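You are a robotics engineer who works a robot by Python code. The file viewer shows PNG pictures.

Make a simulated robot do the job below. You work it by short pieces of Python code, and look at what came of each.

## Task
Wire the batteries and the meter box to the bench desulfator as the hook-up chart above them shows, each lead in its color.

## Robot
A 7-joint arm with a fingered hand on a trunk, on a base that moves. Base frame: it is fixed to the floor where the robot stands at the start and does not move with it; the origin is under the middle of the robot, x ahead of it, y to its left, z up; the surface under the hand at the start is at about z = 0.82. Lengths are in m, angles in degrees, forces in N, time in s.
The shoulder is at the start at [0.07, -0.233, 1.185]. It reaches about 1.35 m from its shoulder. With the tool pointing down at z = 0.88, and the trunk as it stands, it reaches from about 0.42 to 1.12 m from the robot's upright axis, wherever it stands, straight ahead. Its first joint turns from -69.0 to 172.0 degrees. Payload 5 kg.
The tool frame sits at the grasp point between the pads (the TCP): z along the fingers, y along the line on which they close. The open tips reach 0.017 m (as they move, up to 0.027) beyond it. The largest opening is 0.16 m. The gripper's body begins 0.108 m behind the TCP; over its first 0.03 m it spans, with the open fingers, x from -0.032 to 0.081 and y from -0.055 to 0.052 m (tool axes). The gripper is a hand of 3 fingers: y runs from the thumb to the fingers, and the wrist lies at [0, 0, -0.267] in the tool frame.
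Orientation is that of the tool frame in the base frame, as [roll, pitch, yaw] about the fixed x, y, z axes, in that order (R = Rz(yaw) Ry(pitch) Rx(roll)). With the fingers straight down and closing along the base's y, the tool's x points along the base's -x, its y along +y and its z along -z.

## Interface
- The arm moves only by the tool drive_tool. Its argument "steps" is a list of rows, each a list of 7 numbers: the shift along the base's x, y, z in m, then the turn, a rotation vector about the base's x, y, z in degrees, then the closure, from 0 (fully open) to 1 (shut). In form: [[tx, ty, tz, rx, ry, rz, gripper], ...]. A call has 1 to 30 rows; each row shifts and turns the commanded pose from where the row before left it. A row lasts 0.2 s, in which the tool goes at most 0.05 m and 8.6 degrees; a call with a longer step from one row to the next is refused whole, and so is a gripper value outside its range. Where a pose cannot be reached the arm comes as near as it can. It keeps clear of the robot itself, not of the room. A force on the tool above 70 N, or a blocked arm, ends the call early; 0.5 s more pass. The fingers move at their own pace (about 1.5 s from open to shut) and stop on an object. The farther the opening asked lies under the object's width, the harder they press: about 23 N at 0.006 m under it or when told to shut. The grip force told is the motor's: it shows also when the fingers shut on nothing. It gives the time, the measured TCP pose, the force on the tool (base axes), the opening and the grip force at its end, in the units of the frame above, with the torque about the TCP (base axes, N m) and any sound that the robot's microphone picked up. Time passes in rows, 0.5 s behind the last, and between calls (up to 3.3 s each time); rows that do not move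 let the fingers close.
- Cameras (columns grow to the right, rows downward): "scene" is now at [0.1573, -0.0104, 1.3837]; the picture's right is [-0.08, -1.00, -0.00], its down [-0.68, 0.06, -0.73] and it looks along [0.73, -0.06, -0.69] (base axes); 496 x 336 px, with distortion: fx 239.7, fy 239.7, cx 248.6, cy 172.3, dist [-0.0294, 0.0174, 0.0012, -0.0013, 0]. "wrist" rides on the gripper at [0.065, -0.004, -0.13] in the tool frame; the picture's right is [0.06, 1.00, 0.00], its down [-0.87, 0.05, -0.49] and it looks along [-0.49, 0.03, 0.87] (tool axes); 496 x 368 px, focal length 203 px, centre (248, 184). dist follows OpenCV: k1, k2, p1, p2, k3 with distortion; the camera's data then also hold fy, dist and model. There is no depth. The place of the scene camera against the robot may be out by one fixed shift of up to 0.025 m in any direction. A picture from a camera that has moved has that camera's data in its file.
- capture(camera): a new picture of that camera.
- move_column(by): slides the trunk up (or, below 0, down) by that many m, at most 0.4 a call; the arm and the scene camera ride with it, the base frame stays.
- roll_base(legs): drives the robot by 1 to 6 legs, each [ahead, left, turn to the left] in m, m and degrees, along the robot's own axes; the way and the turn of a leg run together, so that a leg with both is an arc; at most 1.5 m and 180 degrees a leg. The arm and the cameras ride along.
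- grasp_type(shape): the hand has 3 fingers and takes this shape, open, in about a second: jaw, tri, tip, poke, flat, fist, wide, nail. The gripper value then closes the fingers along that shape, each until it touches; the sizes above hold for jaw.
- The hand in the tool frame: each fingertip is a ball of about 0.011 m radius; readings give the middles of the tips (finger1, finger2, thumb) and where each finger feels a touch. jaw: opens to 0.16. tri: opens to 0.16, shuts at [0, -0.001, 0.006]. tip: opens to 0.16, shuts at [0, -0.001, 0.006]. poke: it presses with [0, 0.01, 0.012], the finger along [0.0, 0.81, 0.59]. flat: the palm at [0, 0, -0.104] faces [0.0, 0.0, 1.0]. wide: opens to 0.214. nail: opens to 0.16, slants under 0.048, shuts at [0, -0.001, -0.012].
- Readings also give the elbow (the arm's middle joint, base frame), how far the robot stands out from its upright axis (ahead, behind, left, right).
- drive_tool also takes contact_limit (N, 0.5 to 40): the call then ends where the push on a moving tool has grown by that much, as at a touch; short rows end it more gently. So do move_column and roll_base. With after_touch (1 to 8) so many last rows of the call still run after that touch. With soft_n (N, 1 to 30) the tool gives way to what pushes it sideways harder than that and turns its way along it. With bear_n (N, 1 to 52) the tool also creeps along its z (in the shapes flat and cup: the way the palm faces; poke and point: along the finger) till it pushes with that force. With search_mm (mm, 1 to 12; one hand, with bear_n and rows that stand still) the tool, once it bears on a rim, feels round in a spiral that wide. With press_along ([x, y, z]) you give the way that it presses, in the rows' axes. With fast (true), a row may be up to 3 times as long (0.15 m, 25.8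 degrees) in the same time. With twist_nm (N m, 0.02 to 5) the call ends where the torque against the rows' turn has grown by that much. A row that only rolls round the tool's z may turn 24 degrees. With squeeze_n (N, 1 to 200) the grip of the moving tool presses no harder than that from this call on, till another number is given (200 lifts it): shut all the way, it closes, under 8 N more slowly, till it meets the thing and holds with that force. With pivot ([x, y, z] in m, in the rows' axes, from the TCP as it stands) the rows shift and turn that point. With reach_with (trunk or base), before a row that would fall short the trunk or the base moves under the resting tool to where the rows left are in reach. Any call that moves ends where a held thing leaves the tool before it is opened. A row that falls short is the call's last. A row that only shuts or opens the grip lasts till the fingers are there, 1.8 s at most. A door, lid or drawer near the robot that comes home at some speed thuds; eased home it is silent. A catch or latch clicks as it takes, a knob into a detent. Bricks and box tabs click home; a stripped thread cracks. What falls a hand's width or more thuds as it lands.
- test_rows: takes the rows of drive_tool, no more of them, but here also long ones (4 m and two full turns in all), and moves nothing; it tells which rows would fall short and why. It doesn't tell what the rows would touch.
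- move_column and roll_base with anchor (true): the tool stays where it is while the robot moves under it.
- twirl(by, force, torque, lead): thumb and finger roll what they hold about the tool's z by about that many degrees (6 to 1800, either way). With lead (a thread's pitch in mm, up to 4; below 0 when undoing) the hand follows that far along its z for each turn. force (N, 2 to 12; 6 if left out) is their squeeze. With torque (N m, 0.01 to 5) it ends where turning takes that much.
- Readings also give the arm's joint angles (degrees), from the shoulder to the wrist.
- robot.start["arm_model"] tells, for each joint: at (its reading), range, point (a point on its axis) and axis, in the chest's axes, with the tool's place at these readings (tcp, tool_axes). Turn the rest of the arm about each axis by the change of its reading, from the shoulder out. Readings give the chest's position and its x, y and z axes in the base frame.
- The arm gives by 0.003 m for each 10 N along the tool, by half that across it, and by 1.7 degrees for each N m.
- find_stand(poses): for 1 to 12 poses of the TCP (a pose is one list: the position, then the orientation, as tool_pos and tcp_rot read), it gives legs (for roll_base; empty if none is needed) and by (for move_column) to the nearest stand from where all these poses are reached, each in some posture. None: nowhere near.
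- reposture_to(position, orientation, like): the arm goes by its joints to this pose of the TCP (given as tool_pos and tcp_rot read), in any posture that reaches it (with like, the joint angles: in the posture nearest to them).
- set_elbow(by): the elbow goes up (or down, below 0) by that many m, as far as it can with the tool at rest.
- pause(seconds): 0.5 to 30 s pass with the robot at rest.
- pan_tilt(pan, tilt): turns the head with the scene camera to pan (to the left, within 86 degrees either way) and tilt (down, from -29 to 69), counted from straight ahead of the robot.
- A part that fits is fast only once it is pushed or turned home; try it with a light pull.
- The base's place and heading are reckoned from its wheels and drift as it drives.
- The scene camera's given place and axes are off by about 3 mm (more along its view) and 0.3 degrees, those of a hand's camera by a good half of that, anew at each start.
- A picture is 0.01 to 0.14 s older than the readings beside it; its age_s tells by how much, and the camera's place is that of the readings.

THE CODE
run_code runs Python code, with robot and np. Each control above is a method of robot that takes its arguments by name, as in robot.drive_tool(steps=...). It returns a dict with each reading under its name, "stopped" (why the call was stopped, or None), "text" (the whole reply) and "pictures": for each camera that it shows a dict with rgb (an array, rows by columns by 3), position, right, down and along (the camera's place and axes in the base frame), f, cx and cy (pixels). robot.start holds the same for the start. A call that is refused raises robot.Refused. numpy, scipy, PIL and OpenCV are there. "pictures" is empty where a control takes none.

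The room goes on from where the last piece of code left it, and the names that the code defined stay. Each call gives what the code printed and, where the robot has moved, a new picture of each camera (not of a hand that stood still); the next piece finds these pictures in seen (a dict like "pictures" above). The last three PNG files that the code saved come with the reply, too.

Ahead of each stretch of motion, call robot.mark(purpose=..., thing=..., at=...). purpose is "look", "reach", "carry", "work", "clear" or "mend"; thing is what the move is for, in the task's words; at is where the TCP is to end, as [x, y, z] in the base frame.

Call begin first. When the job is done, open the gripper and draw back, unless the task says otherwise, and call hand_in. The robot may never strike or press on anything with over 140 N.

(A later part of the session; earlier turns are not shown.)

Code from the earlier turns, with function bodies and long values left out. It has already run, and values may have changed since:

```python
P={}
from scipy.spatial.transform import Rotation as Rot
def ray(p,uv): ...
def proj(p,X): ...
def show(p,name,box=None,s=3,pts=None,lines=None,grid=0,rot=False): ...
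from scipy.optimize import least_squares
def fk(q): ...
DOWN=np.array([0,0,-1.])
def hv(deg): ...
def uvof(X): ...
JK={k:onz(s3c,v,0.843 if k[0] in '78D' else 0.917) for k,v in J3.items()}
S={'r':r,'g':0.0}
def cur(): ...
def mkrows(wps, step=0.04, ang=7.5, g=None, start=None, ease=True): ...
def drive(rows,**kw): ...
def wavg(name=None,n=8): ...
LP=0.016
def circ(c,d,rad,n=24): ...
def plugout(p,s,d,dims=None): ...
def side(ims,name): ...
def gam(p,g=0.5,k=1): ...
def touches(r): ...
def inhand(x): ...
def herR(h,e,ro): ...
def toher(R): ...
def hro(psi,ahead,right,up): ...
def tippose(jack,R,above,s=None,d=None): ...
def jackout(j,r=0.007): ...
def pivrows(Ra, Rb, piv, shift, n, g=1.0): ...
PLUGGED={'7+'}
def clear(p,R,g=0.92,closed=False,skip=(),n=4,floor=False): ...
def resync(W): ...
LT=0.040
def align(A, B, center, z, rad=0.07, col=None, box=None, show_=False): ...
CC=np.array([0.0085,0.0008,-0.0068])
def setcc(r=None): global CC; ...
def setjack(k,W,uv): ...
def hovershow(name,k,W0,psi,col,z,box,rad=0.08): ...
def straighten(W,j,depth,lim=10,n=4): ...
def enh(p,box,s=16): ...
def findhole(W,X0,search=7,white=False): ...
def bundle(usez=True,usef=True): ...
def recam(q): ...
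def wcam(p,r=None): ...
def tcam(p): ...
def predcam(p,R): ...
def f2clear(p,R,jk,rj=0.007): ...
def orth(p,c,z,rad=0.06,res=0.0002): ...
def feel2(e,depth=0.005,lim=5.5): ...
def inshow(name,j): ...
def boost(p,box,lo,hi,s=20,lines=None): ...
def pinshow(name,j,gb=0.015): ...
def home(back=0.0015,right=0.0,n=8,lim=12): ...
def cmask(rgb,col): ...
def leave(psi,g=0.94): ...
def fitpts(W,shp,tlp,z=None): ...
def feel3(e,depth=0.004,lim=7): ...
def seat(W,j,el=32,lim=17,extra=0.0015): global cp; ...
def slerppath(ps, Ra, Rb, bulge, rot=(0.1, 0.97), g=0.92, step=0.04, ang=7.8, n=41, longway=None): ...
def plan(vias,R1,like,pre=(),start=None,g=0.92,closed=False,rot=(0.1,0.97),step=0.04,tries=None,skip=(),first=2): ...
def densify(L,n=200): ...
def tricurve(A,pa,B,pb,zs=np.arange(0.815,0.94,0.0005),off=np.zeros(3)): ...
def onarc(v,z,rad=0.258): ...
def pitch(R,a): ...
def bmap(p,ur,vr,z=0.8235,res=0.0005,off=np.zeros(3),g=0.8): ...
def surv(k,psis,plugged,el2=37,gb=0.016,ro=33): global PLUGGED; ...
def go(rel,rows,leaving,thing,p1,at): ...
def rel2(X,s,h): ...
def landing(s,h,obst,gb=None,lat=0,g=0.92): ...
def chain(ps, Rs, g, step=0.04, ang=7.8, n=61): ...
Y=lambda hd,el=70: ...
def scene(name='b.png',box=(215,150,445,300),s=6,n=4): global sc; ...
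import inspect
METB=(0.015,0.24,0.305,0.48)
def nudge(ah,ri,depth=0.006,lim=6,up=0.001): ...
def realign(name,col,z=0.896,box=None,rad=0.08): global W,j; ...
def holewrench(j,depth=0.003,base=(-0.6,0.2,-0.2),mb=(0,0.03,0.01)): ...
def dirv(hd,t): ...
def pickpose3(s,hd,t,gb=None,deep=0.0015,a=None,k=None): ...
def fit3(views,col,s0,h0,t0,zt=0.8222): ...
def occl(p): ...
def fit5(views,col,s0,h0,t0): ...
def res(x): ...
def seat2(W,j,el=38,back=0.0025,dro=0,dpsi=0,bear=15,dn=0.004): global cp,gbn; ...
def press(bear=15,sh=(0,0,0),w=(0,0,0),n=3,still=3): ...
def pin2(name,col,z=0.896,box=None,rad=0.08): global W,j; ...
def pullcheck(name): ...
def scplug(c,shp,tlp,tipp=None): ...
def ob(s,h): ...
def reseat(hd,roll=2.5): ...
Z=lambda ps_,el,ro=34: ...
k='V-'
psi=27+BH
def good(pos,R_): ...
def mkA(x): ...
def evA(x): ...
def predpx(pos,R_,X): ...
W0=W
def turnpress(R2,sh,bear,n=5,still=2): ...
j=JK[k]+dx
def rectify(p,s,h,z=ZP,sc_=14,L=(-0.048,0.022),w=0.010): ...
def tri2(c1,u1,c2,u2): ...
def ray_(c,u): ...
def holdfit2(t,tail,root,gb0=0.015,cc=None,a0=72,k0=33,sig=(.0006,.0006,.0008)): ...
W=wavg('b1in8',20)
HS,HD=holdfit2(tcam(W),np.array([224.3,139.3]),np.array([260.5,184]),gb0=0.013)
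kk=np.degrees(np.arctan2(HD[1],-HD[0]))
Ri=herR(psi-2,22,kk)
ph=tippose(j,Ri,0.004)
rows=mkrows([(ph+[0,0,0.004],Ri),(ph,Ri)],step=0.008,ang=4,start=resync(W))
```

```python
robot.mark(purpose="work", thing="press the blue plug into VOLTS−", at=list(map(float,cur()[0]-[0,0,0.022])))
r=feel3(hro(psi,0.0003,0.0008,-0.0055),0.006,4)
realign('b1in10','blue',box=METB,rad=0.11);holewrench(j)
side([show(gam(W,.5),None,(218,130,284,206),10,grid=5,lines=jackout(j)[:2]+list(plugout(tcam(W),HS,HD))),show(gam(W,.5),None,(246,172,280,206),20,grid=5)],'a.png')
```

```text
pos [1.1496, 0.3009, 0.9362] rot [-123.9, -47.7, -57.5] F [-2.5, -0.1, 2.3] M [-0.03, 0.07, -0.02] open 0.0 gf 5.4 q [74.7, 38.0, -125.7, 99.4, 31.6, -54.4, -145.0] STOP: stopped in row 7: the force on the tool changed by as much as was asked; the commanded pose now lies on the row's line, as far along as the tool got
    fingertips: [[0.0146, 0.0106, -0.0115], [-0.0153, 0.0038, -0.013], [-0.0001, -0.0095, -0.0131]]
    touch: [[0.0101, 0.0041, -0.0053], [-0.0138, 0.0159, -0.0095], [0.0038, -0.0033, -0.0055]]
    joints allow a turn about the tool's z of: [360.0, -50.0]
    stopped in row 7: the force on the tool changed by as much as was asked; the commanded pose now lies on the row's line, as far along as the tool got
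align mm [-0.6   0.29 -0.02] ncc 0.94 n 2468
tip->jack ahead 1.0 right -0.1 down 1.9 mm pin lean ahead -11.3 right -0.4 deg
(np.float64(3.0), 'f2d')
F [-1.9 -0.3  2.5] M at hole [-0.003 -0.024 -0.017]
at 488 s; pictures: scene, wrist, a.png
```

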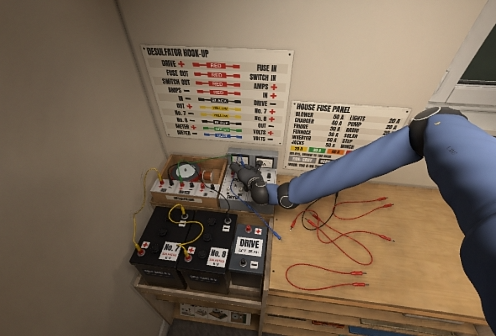

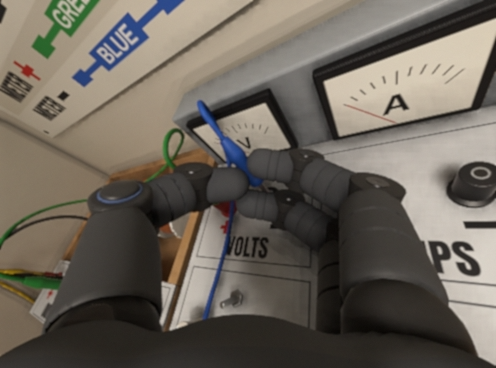

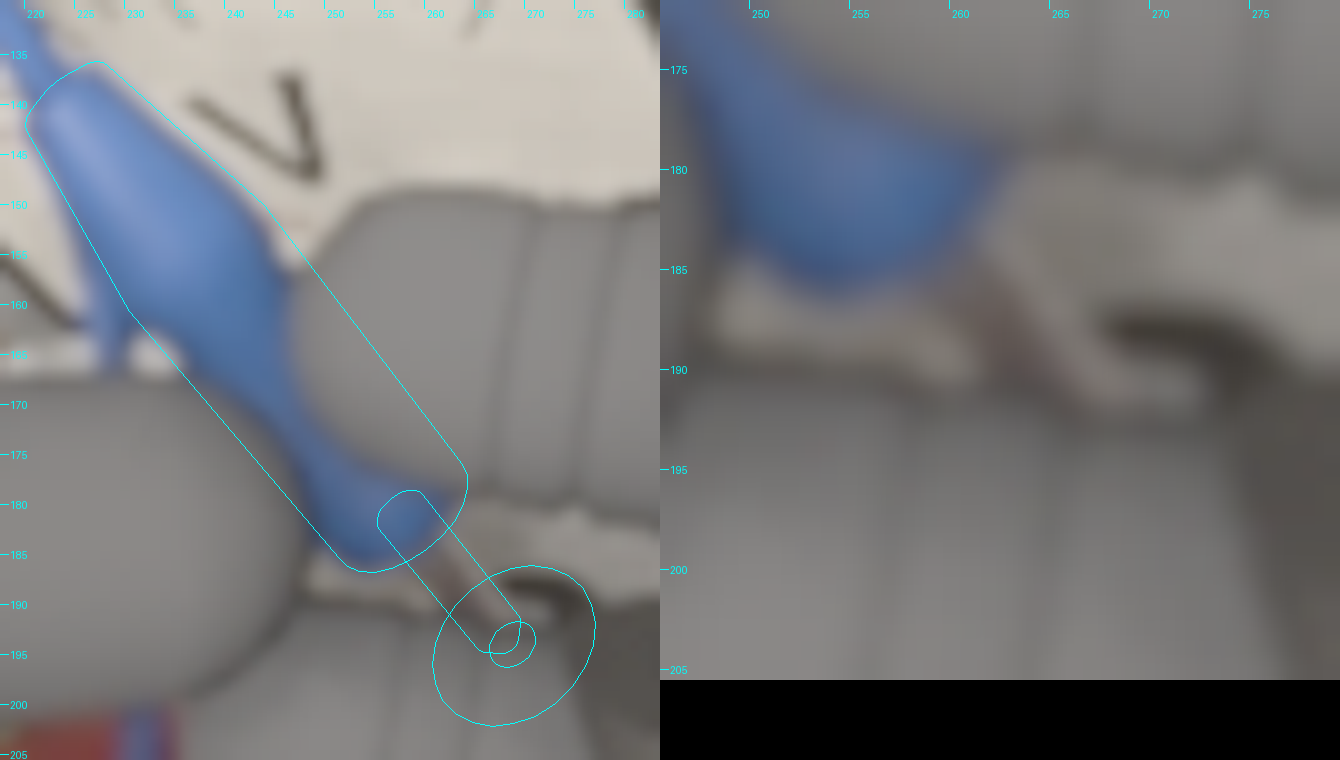

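```python
for x in touches(S['r']):
    pw=W['tp']+W['tR']@np.array(x);print('touch rel jack',np.round([(pw-j)@hv(psi)*1e3,(pw-j)@hv(psi-90)*1e3,(pw-j)[2]*1e3],1))
f2c=W['tp']+W['tR']@np.array(S['r']['fingertips'][1]);print('f2 centre',np.round([(f2c-j)@hv(psi)*1e3,(f2c-j)@hv(psi-90)*1e3,(f2c-j)[2]*1e3],1))
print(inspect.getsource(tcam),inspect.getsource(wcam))
```

```text
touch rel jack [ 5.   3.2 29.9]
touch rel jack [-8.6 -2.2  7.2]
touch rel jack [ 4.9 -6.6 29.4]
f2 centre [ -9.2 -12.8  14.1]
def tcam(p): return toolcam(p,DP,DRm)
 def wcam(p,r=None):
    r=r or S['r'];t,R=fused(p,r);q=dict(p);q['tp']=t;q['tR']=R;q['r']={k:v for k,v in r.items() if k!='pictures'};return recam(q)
at 488 s; pictures: none, as the robot has not moved
```

```python
def postout(c,h=0.0177):
    return [np.vstack([x,x[:1]]) for x in(circ(c,DOWN,0.0065),circ(c,DOWN,0.002),circ(c-[0,0,h],DOWN,0.0085))]
ims=[]
for nm_,kk_ in(('g1hov','A+'),('g1in9','A+'),('b1hov2','A-'),('b1in8','A-')):
    uv=proj(P[nm_],JK[kk_]);x0=min(uv[0]-38,496-66);ims.append(show(gam(P[nm_],.6),None,(x0,uv[1]-25,x0+66,uv[1]+40),7,grid=10,lines=postout(JK[kk_])))
side(ims[:2],'a.png');side(ims[2:],'b.png')
```

```text
at 488 s; pictures: a.png, b.png
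```

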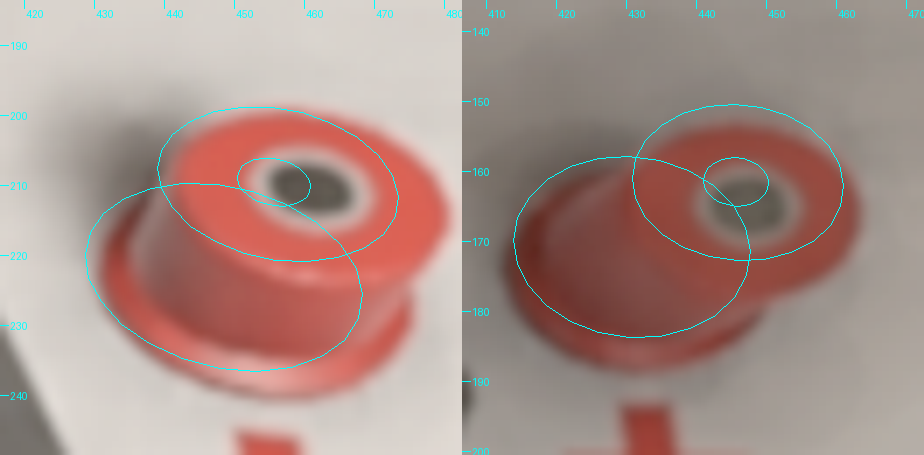

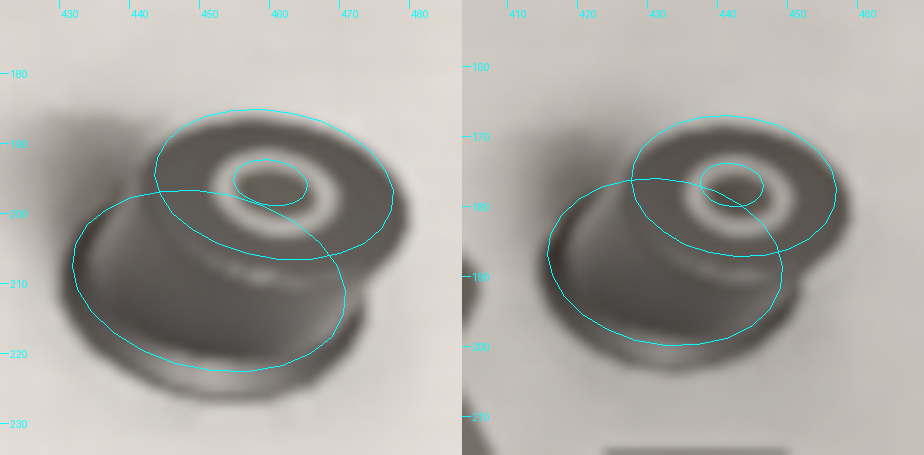

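```python
b=hro(psi,-0.0016,0.0003,0)
r=drive([[float(b[0]/3),float(b[1]/3),0,0,0,0,1.0]]*3+[[0,0,0,0,0,0,1.0]]*3,bear_n=4,press_along=[0,0,-1])
realign('b1in11','blue',box=METB,rad=0.11);holewrench(j)
side([show(gam(W,.5),None,(218,130,284,206),10,grid=5,lines=jackout(j)[:2]+list(plugout(tcam(W),HS,HD))),show(gam(W,.5),None,(246,172,280,206),20,grid=5)],'a.png')
```

```text
pos [1.1493, 0.3009, 0.9359] rot [-123.9, -47.7, -57.5] F [-0.4, 1.0, 2.8] M [0.0, 0.09, -0.04] open 0.0 gf 10.2 q [74.7, 38.0, -125.7, 99.4, 31.7, -54.5, -145.1] STOP: None
    mean force: [-1.19, 0.86, 3.66]
    fingertips: [[0.0146, 0.0106, -0.0115], [-0.0153, 0.0038, -0.013], [-0.0001, -0.0095, -0.0131]]
    touch: [[0.0101, 0.004, -0.0036], [-0.0143, 0.017, -0.0087], [0.0057, -0.0029, -0.0057]]
    joints allow a turn about the tool's z of: [360.0, -50.0]
align mm [-0.55  0.28 -0.02] ncc 0.94 n 2485
tip->jack ahead 1.4 right -0.0 down 1.6 mm pin lean ahead -11.3 right -0.4 deg
(np.float64(3.0), 'f2d')
F [0.2 0.8 3. ] M at hole [ 0.003  0.048 -0.047]
at 489 s; pictures: scene, wrist, a.png
```

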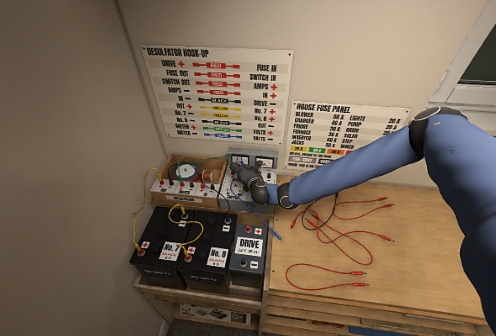

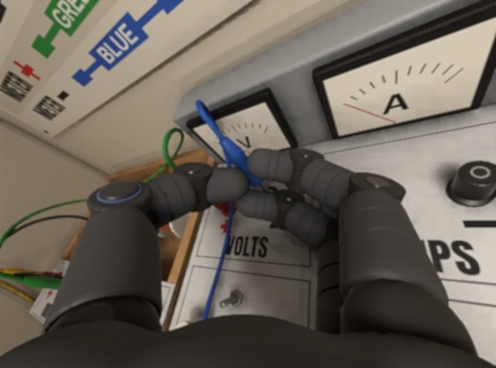

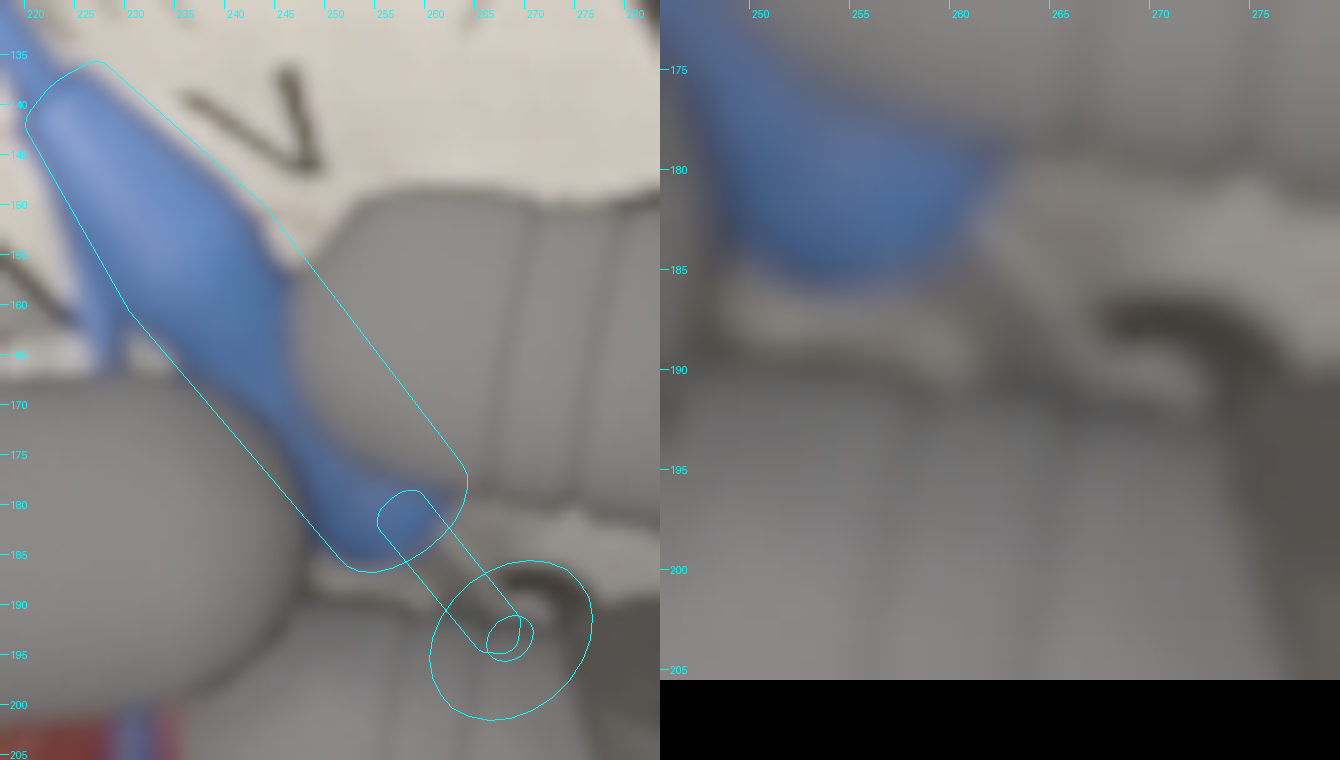

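```python
b=hro(psi,-0.0032,0.0008,0)
r=drive([[float(b[0]/6),float(b[1]/6),0,0,0,0,1.0]]*6+[[0,0,0,0,0,0,1.0]]*2,bear_n=6,press_along=[0,0,-1])
realign('b1in12','blue',box=METB,rad=0.11);holewrench(j)
side([show(gam(W,.5),None,(218,130,284,206),10,grid=5,lines=jackout(j)[:2]+list(plugout(tcam(W),HS,HD))),show(gam(W,.5),None,(246,172,280,206),20,grid=5)],'a.png')
```

```text
pos [1.1486, 0.3007, 0.936] rot [-123.6, -47.9, -57.8] F [2.9, 0.6, 7.1] M [-0.06, 0.04, 0.01] open 0.0 gf 22.3 q [74.6, 38.1, -126.0, 99.4, 32.5, -54.4, -145.5] STOP: None
    mean force: [3.06, 1.1, 6.28]
    fingertips: [[0.0146, 0.0106, -0.0115], [-0.0151, 0.0018, -0.0136], [-0.0001, -0.0095, -0.0131]]
    touch: [[0.0102, 0.0046, -0.0036], -, [0.0045, -0.0032, -0.0051]]
    joints allow a turn about the tool's z of: [360.0, -40.0]
align mm [-0.64  0.32 -0.04] ncc 0.89 n 2415
tip->jack ahead 2.3 right -1.5 down 1.4 mm pin lean ahead -11.0 right -0.3 deg
(np.float64(3.2), 'f2d')
F [3.5 0.4 7.3] M at hole [-0.016  0.062 -0.024]
at 491 s; pictures: scene, wrist, a.png
```

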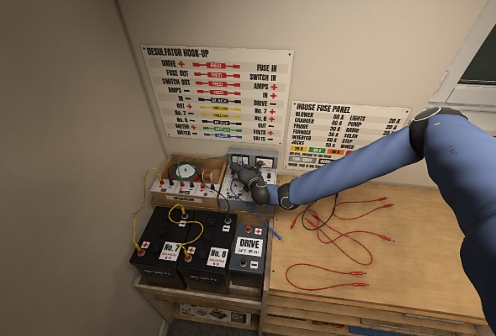

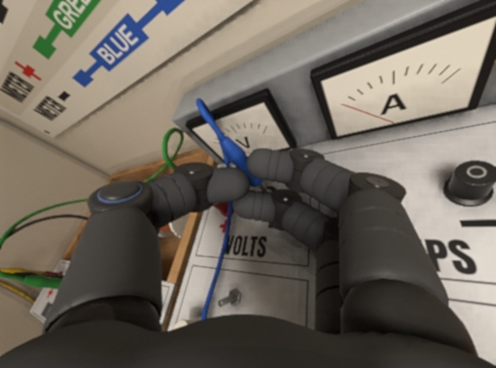

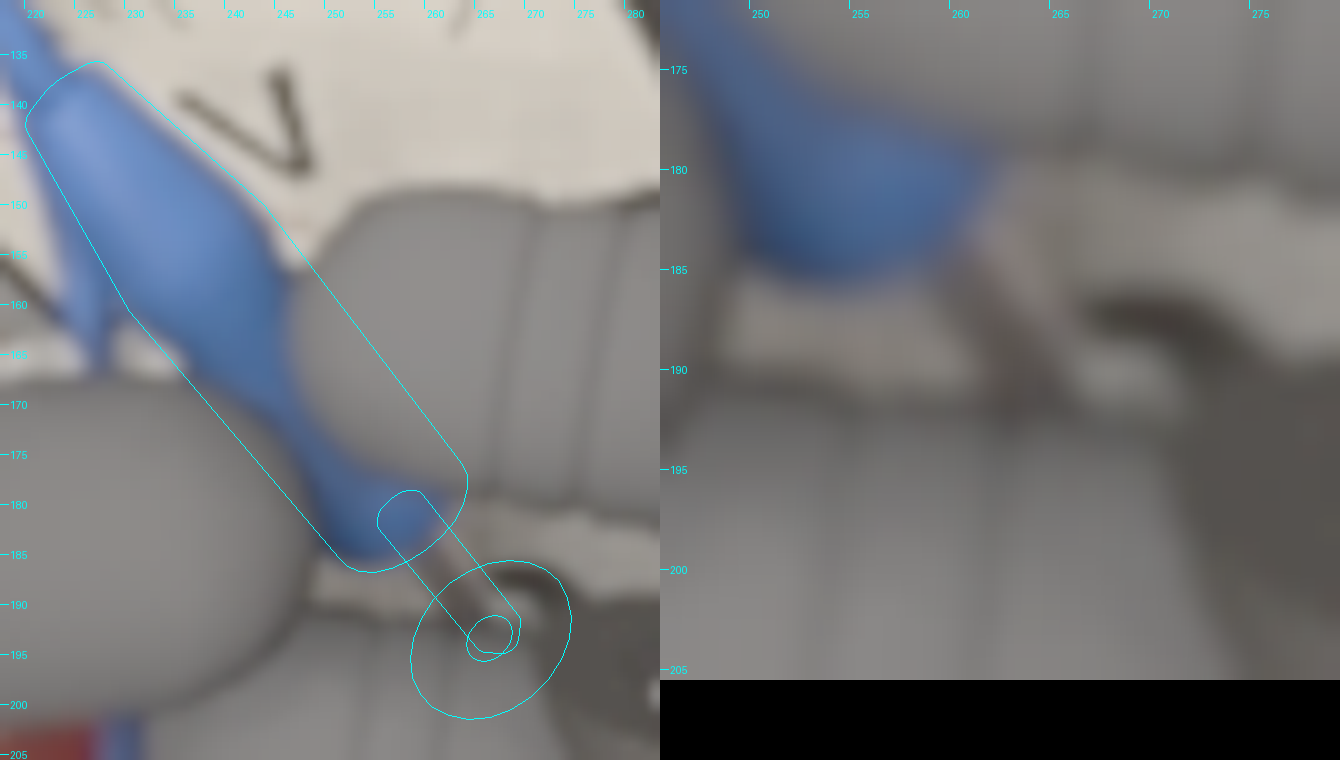

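```python
cp=HS-(HS-CC)@HD*HD;gbn=(HS-CC)@HD;pw=W['tp']+W['tR']@cp;print('pinch rel jack',(pw-j)@hv(psi)*1e3,(pw-j)@hv(psi-90)*1e3,(pw-j)[2]*1e3,toher(W['tR']))
p,R=cur();h_=toher(R);R2=herR(h_[0],h_[1]+4,h_[2]-1)
w=np.degrees((Rot.from_matrix(R2)*Rot.from_matrix(R).inv()).as_rotvec());sh_=hro(psi,-0.004,0,0);n=8
rows=[[0,0,0,0,0,0,1.0]]*2+[[*map(float,sh_/n),*map(float,w/n),1.0]]*n+[[0,0,0,0,0,0,1.0]]*1
r=drive(rows,bear_n=5.5,press_along=[0,0,-1],pivot=list(map(float,R@cp)),squeeze_n=5)
pin2('b1in13','blue',box=METB,rad=0.11)
side([show(gam(W,.5),None,(218,130,284,206),10,grid=5,lines=jackout(j)[:2]),show(gam(W,.5),None,(246,172,280,206),20,grid=5)],'a.png')
```

```text
pinch rel jack 3.241425663127922 1.662836111877162 29.606409042650995 [ 5.8708 21.7342 36.9256]
pos [1.1431, 0.3003, 0.9339] rot [-129.2, -46.9, -53.8] F [2.0, -0.5, 4.4] M [-0.06, -0.01, -0.02] open 0.0 gf 4.6 q [75.0, 39.5, -122.9, 101.0, 22.8, -54.9, -141.3] STOP: None
    fingertips: [[0.0146, 0.0106, -0.0115], [-0.0158, 0.0049, -0.0132], [-0.0001, -0.0103, -0.0137]]
    touch: [[0.0106, 0.0044, -0.003], -, [0.006, -0.0039, -0.0037]]
    joints allow a turn about the tool's z of: [360.0, -50.0]
align mm [-1.83  1.12 -0.02] ncc 0.96 n 2412
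pinch rel jack mm: ahead -0.8 right 2.1 up 27.7 (np.float64(6.0), 'f2d')
F [ 2.6 -0.7  4.6] M at hole [-0.015  0.017 -0.047]
at 494 s; pictures: scene, wrist, a.png
```

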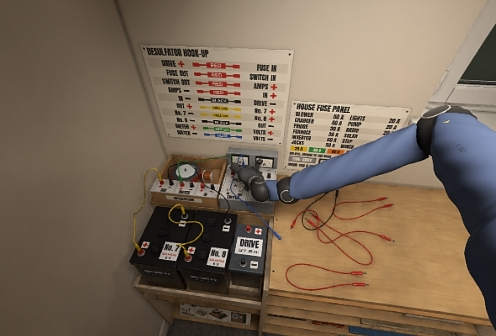

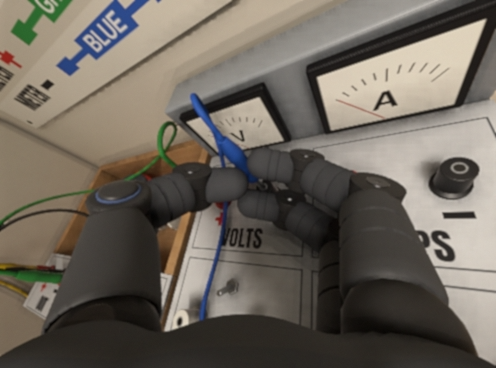

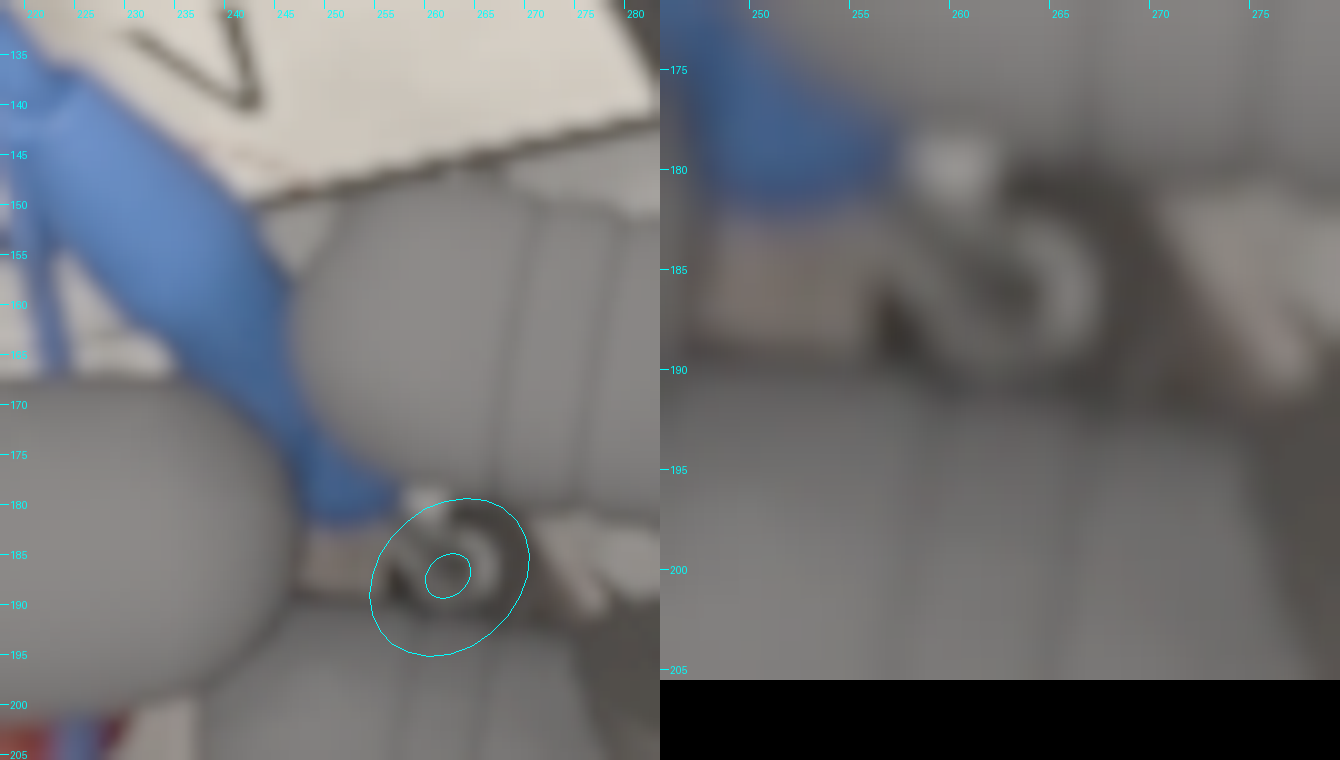

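```python
b=hro(psi,-0.0005,-0.0016,0)
r=drive([[0,0,0,0,0,0,1.0]]*2,squeeze_n=22)
r=drive([[float(b[0]/4),float(b[1]/4),0,0,0,0,1.0]]*4+[[0,0,0,0,0,0,1.0]]*1,bear_n=12,press_along=[0,0,-1])
pin2('b1in14','blue',box=METB,rad=0.11)
side([show(gam(W,.5),None,(212,126,284,206),9,grid=5,lines=jackout(j)[:2]),show(gam(W,.5),None,(242,168,276,202),20,grid=5)],'a.png')
```

```text
pos [1.1432, 0.3005, 0.934] rot [-129.2, -46.8, -53.7] F [2.3, -0.2, 3.7] M [-0.01, -0.02, 0.0] open 0.0 gf 22.0 q [75.0, 39.5, -122.9, 101.0, 22.7, -54.9, -141.2] STOP: None
    mean force: [1.96, -0.43, 3.77]
    fingertips: [[0.0146, 0.0106, -0.0115], [-0.0155, 0.0019, -0.0151], [-0.0003, -0.009, -0.0137]]
    touch: [[0.0107, 0.0041, -0.0022], -, [0.0036, -0.0029, -0.0045]]
    joints allow a turn about the tool's z of: [360.0, -50.0]
pos [1.1432, 0.3001, 0.9266] rot [-129.1, -47.0, -53.9] F [3.9, -2.4, 5.8] M [-0.04, -0.05, 0.06] open 0.0 gf 21.8 q [74.6, 39.1, -123.3, 100.4, 23.8, -54.8, -141.7] STOP: None
    fingertips: [[0.0146, 0.011, -0.0105], [-0.0153, 0.0016, -0.0134], [-0.0003, -0.009, -0.0137]]
    touch: [[0.0107, 0.0036, -0.0024], -, [0.0052, -0.003, -0.005]]
    joints allow a turn about the tool's z of: [360.0, -50.0]
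align mm [-1.56  0.95 -0.01] ncc 0.95 n 2558
pinch rel jack mm: ahead -1.4 right 1.4 up 21.2 (np.float64(3.1), 'f2d')
F [ 4.5 -2.6  6. ] M at hole [ 0.038 -0.012  0.021]
at 496 s; pictures: scene, wrist, a.png
```

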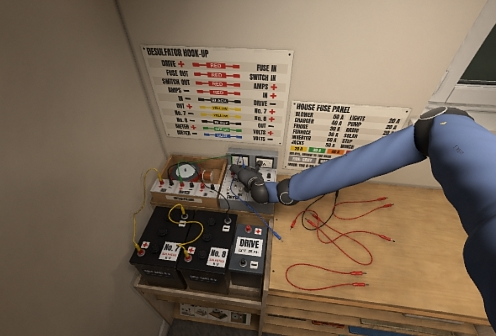

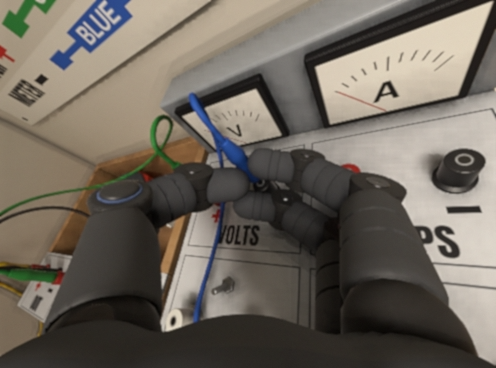

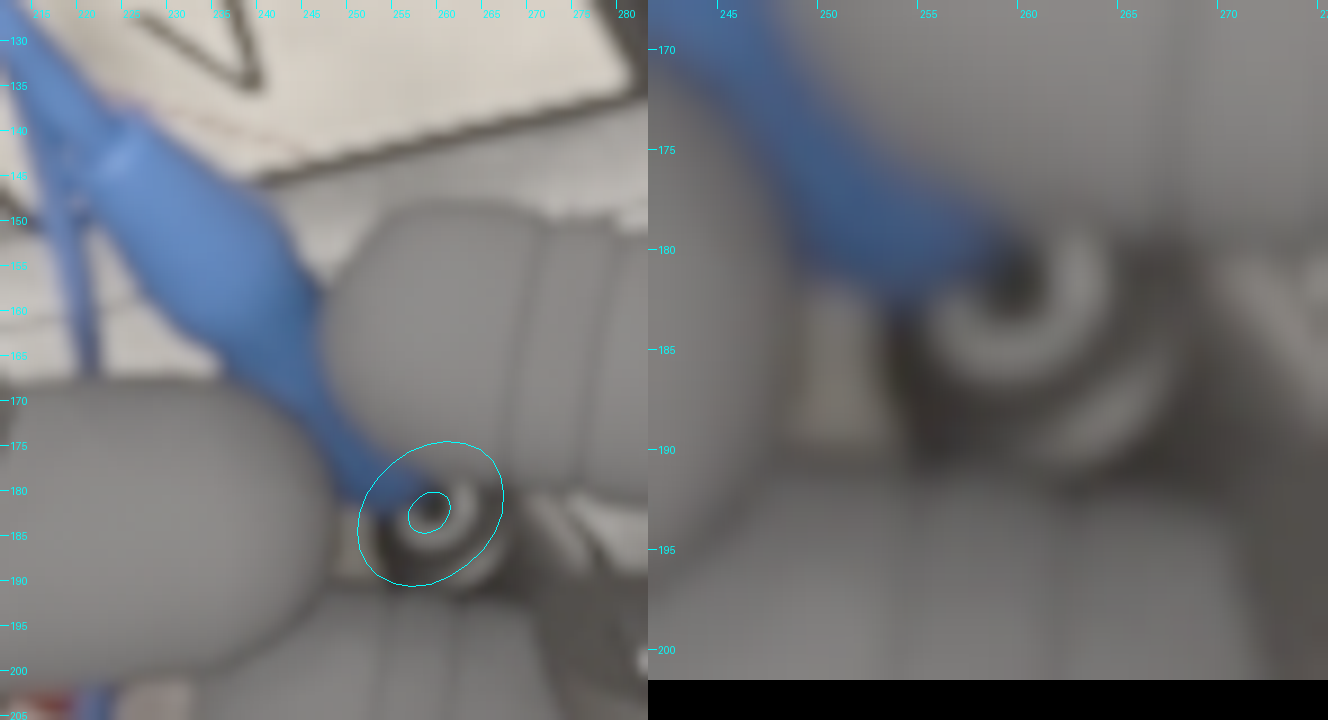

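```python
setcc();cp=np.array([0.008,0.0005,-0.0037]);gbn=0.0105
pw=W['tp']+W['tR']@cp;print('pinch rel jack',(pw-j)@hv(psi)*1e3,(pw-j)@hv(psi-90)*1e3,(pw-j)[2]*1e3,toher(W['tR']))
p,R=cur();R2=herR(psi-1,47,33)
r=drive(pivrows(R,R2,cp,hro(psi,0.0,0.0005,-0.001),5),contact_limit=14);holewrench(j)
ok=press(12,n=1,still=4);print(ok)
pin2('b1in15','blue',box=METB,rad=0.11)
```

```text
pinch rel jack 0.7054349555600087 0.22133093613632646 20.659711511800573 [ 5.4764 25.4013 35.9583]
pos [1.1416, 0.2993, 0.927] rot [-153.0, -34.7, -34.7] F [3.3, -2.6, 6.0] M [-0.06, -0.16, 0.08] open 0.0 gf 21.7 q [76.2, 40.5, -106.3, 99.6, -29.4, -44.0, -115.6] STOP: None
    fingertips: [[0.016, 0.0125, -0.0099], [-0.0151, 0.0017, -0.0153], [-0.0003, -0.009, -0.0137]]
    touch: [[0.0118, 0.0049, -0.0033], -, [0.0044, -0.004, -0.0073]]
    joints allow a turn about the tool's z of: [360.0, -80.0]
F [ 3.9 -2.8  6.2] M at hole [ 0.019 -0.12   0.052]
pos [1.1406, 0.3, 0.9261] rot [-153.0, -34.7, -34.8] F [2.2, -2.4, 11.7] M [-0.06, -0.2, -0.01] open 0.0 gf 22.2 q [76.1, 40.4, -106.3, 99.4, -29.6, -44.0, -115.5] STOP: None
    mean force: [2.64, -2.54, 9.73]
    fingertips: [[0.016, 0.0125, -0.0099], [-0.0151, 0.0017, -0.0153], [-0.0006, -0.0089, -0.0136]]
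    touch: [[0.0111, 0.0064, -0.003], -, [0.0051, -0.0036, -0.007]]
    joints allow a turn about the tool's z of: [360.0, -80.0]
False
align mm [-1.12  0.36  0.01] ncc 0.93 n 2624
pinch rel jack mm: ahead 0.6 right -1.3 up 19.5 (np.float64(9.6), 'f2d')
F [ 2.8 -2.6 11.9] M at hole [ 0.059 -0.158 -0.032]
at 498 s; pictures: scene, wrist, a.png
```

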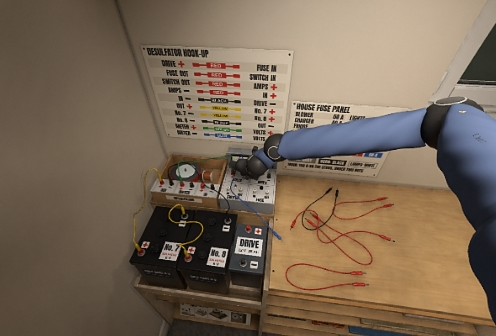

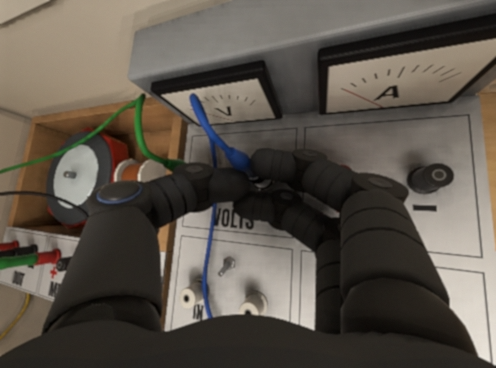

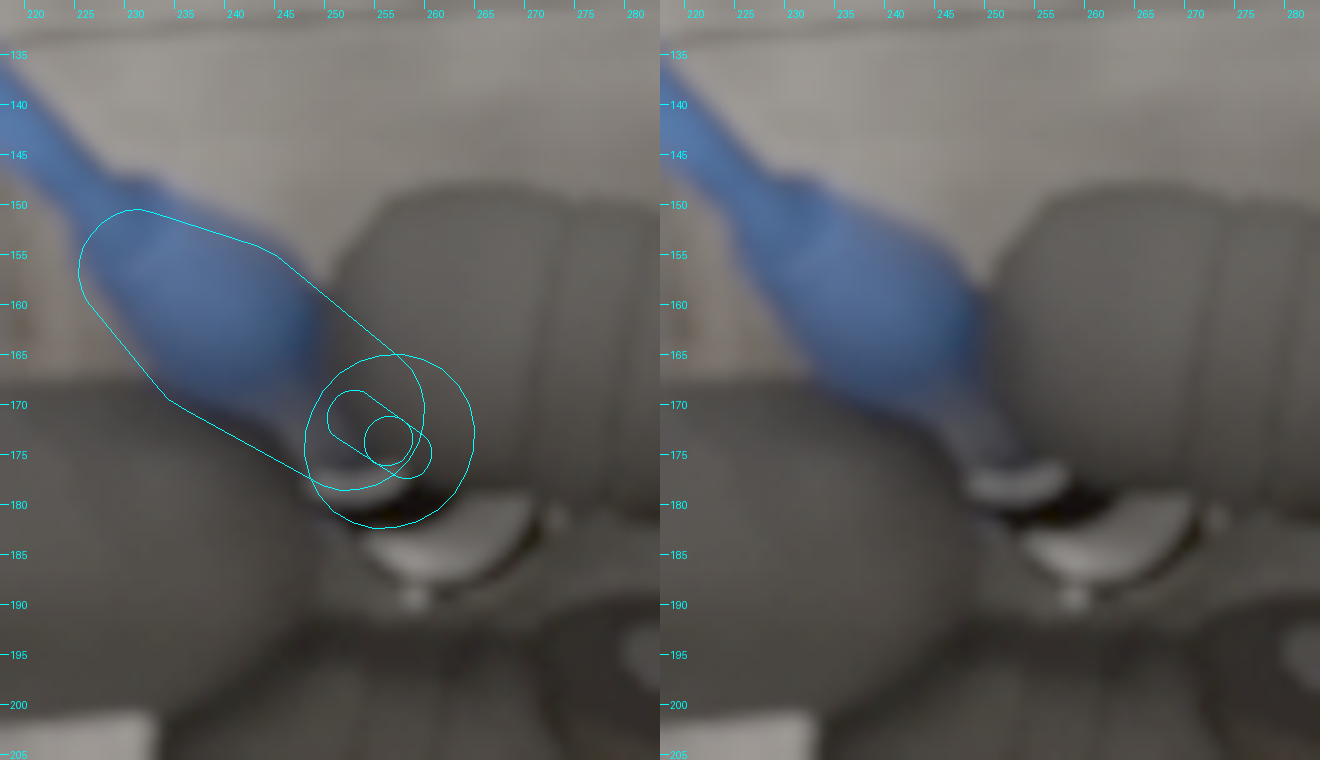

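```python
ok=press(14,sh=hro(psi,-0.0018,0.0006,0),w=(0.7,-2.5,0),n=4,still=4);print(ok)
pin2('b1in16','blue',box=METB,rad=0.11)
```

```text
pos [1.1383, 0.298, 0.9194] rot [-150.6, -36.4, -35.9] F [4.3, -0.9, 9.5] M [-0.06, -0.04, 0.04] open 0.0 gf 22.3 q [75.3, 41.1, -107.7, 100.1, -23.6, -45.6, -118.9] STOP: None
    mean force: [5.92, -0.5, 9.26]
    fingertips: [[0.016, 0.0125, -0.0099], [-0.0151, 0.0017, -0.0153], [0.0001, -0.0091, -0.0128]]
    touch: [[0.0116, 0.0044, -0.0035], -, [0.0041, -0.0037, -0.0069]]
    joints allow a turn about the tool's z of: [350.0, -80.0]
    heard: snap
True
align mm [-1.28 -0.14 -0.05] ncc 0.94 n 2862
pinch rel jack mm: ahead -1.7 right -0.6 up 12.8 (np.float64(6.4), 'thn')
F [ 4.9 -1.1  9.7] M at hole [-0.     0.017  0.01 ]
at 500 s; pictures: scene, wrist, a.png
```

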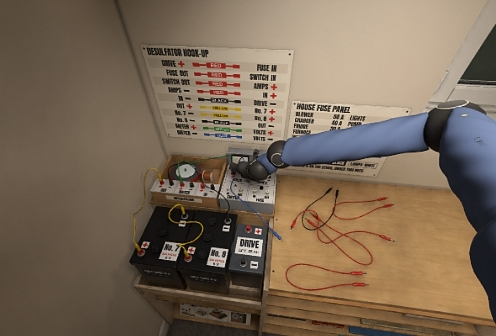

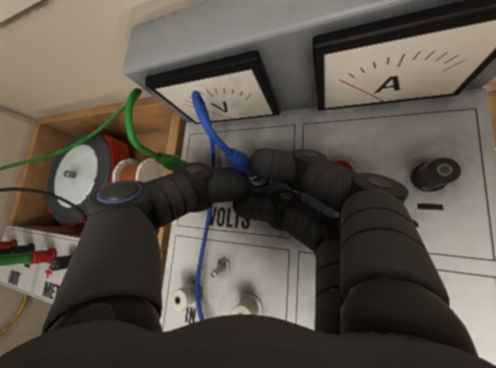

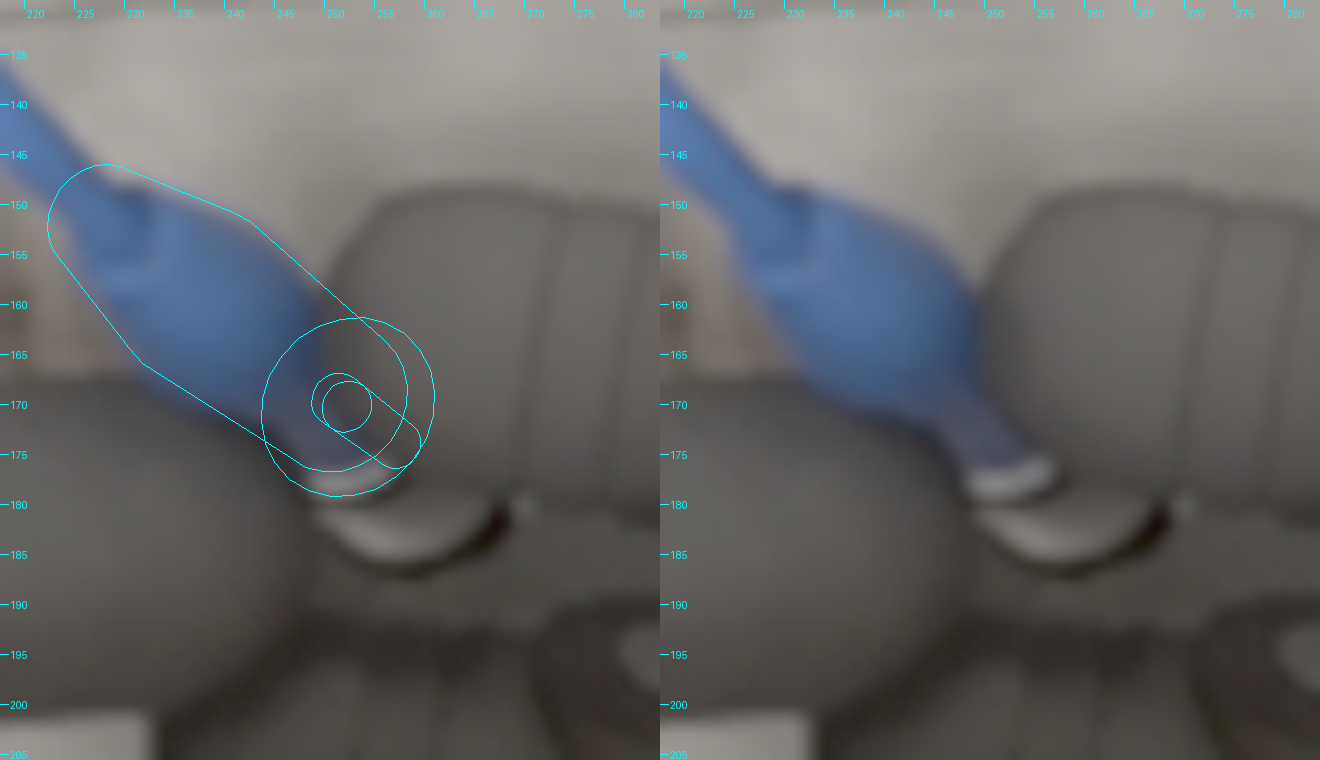

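```python
press(14,n=1,still=1)
r=pullcheck('VOLTS−')
pin2('b1in17','blue',box=METB,rad=0.11)
Sx=scene('b.png',(250,205,300,255),16,16)
```

```text
pos [1.1385, 0.2983, 0.9202] rot [-150.6, -36.4, -36.0] F [6.6, -0.5, 14.1] M [-0.11, -0.11, 0.07] open 0.0 gf 21.7 q [75.2, 41.1, -107.8, 99.9, -23.4, -45.6, -119.1] STOP: None
    mean force: [5.1, -1.26, 10.73]
    fingertips: [[0.0142, 0.0111, -0.0107], [-0.0151, 0.0017, -0.0153], [0.0001, -0.0091, -0.0128]]
    touch: [[0.0113, 0.0046, -0.002], -, [0.0038, -0.0036, -0.0069]]
    joints allow a turn about the tool's z of: [350.0, -80.0]
pull: F0 0.1 rose 0.3 mm F [5.9, 0.4, -0.4] [] stopped in row 2: 
align mm [-0.3  -0.44  0.02] ncc 0.94 n 2679
pinch rel jack mm: ahead -2.1 right -0.4 up 13.6 (np.float64(7.3), 'thn')
F [ 6.5  0.2 -0.2] M at hole [-0.003 -0.026  0.013]
noise 0.7284238496286765
at 503 s; pictures: scene, wrist, a.png, b.png
```

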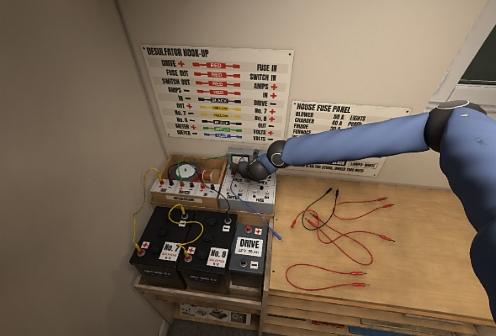

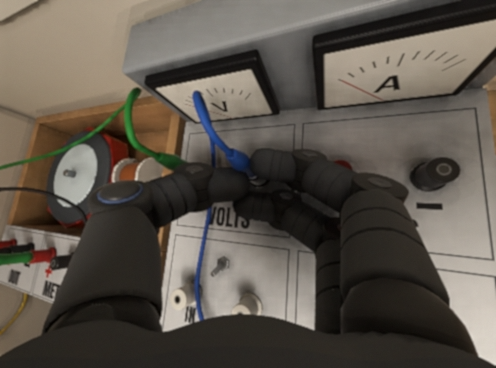

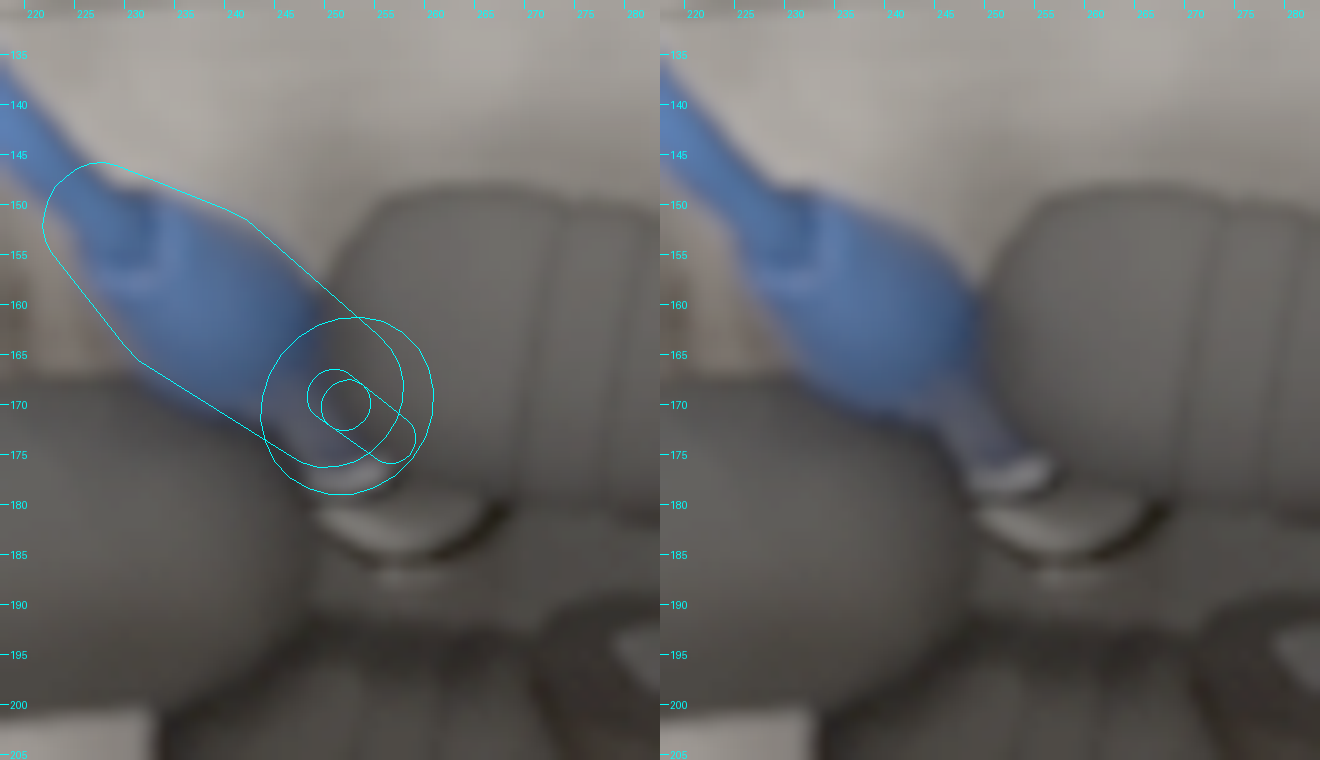

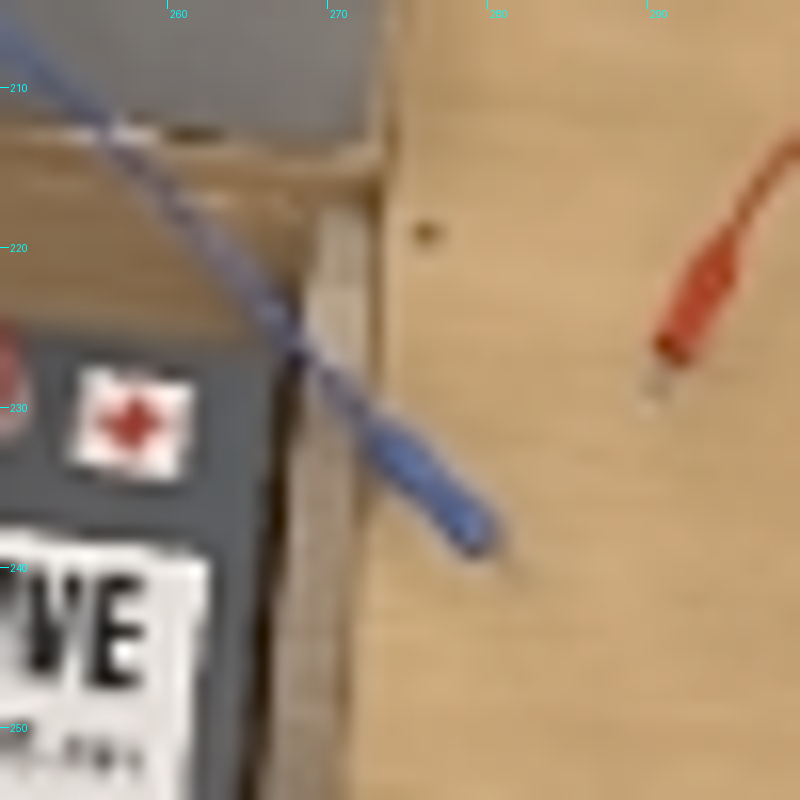

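```python
PLUGGED.add('V-');JK['V-']=j.copy()
def tailroot(p,s,d):
    o_=np.array(p['position']);n=o_-s;n-=(n@d)*d;return [proj(p,s-LT*d),proj(p,s+0.0053*n/np.linalg.norm(n))]
ims=[]
# known poses: blue lying on the bench (b1re), blue upright in the hole (b1in14)
Wk=P['b1re'];sk,hk=fitpts(Wk,(259.3,179.3),(234.8,144.6));ims.append(show(gam(Wk,.55),None,(218,130,284,200),9,grid=5,pts=tailroot(Wk,sk,hv(hk))))
Wk=P['b1in14'];dx=align(W0,Wk,JK[k],0.896,0.11,'blue',METB);jk=JK[k]+dx
for hgt in(0.008,):
    sk=jk+[0,0,hgt];print('in tool',Wk['tR'].T@(sk+[0,0,0.0115]-Wk['tp']),tailroot(Wk,sk,DOWN));ims.append(show(gam(Wk,.55),None,(212,128,278,198),9,grid=5,pts=tailroot(Wk,sk,DOWN)))
side(ims,'a.png')
holdfit2(tcam(P['b1in14']),np.array([223.8,141.0]),np.array([257.2,181.3]),gb0=0.0115,cc=np.array([0.008,0.0005,-0.0037]));print('true a',90-toher(P['b1in14']['tR'])[1])
```

```text
fitpts [-0.622  0.156  0.826] bench hd 143.7 length 37.0
align mm [-1.57  0.93 -0.01] ncc 0.96 n 2568
in tool [ 0.0069  0.0016 -0.0042] [array([224.4971, 145.5796]), array([258.9294, 181.6364])]
hold [ 0.008   0.0005 -0.0037 68.821  34.1607  0.0118] res [-0.   0.  -0.   0.1 -0.  -0.  -0.  -0. ] tip [-0.0135  0.0151  0.0064]
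true a 64.59872488507078
at 503 s; pictures: a.png
```

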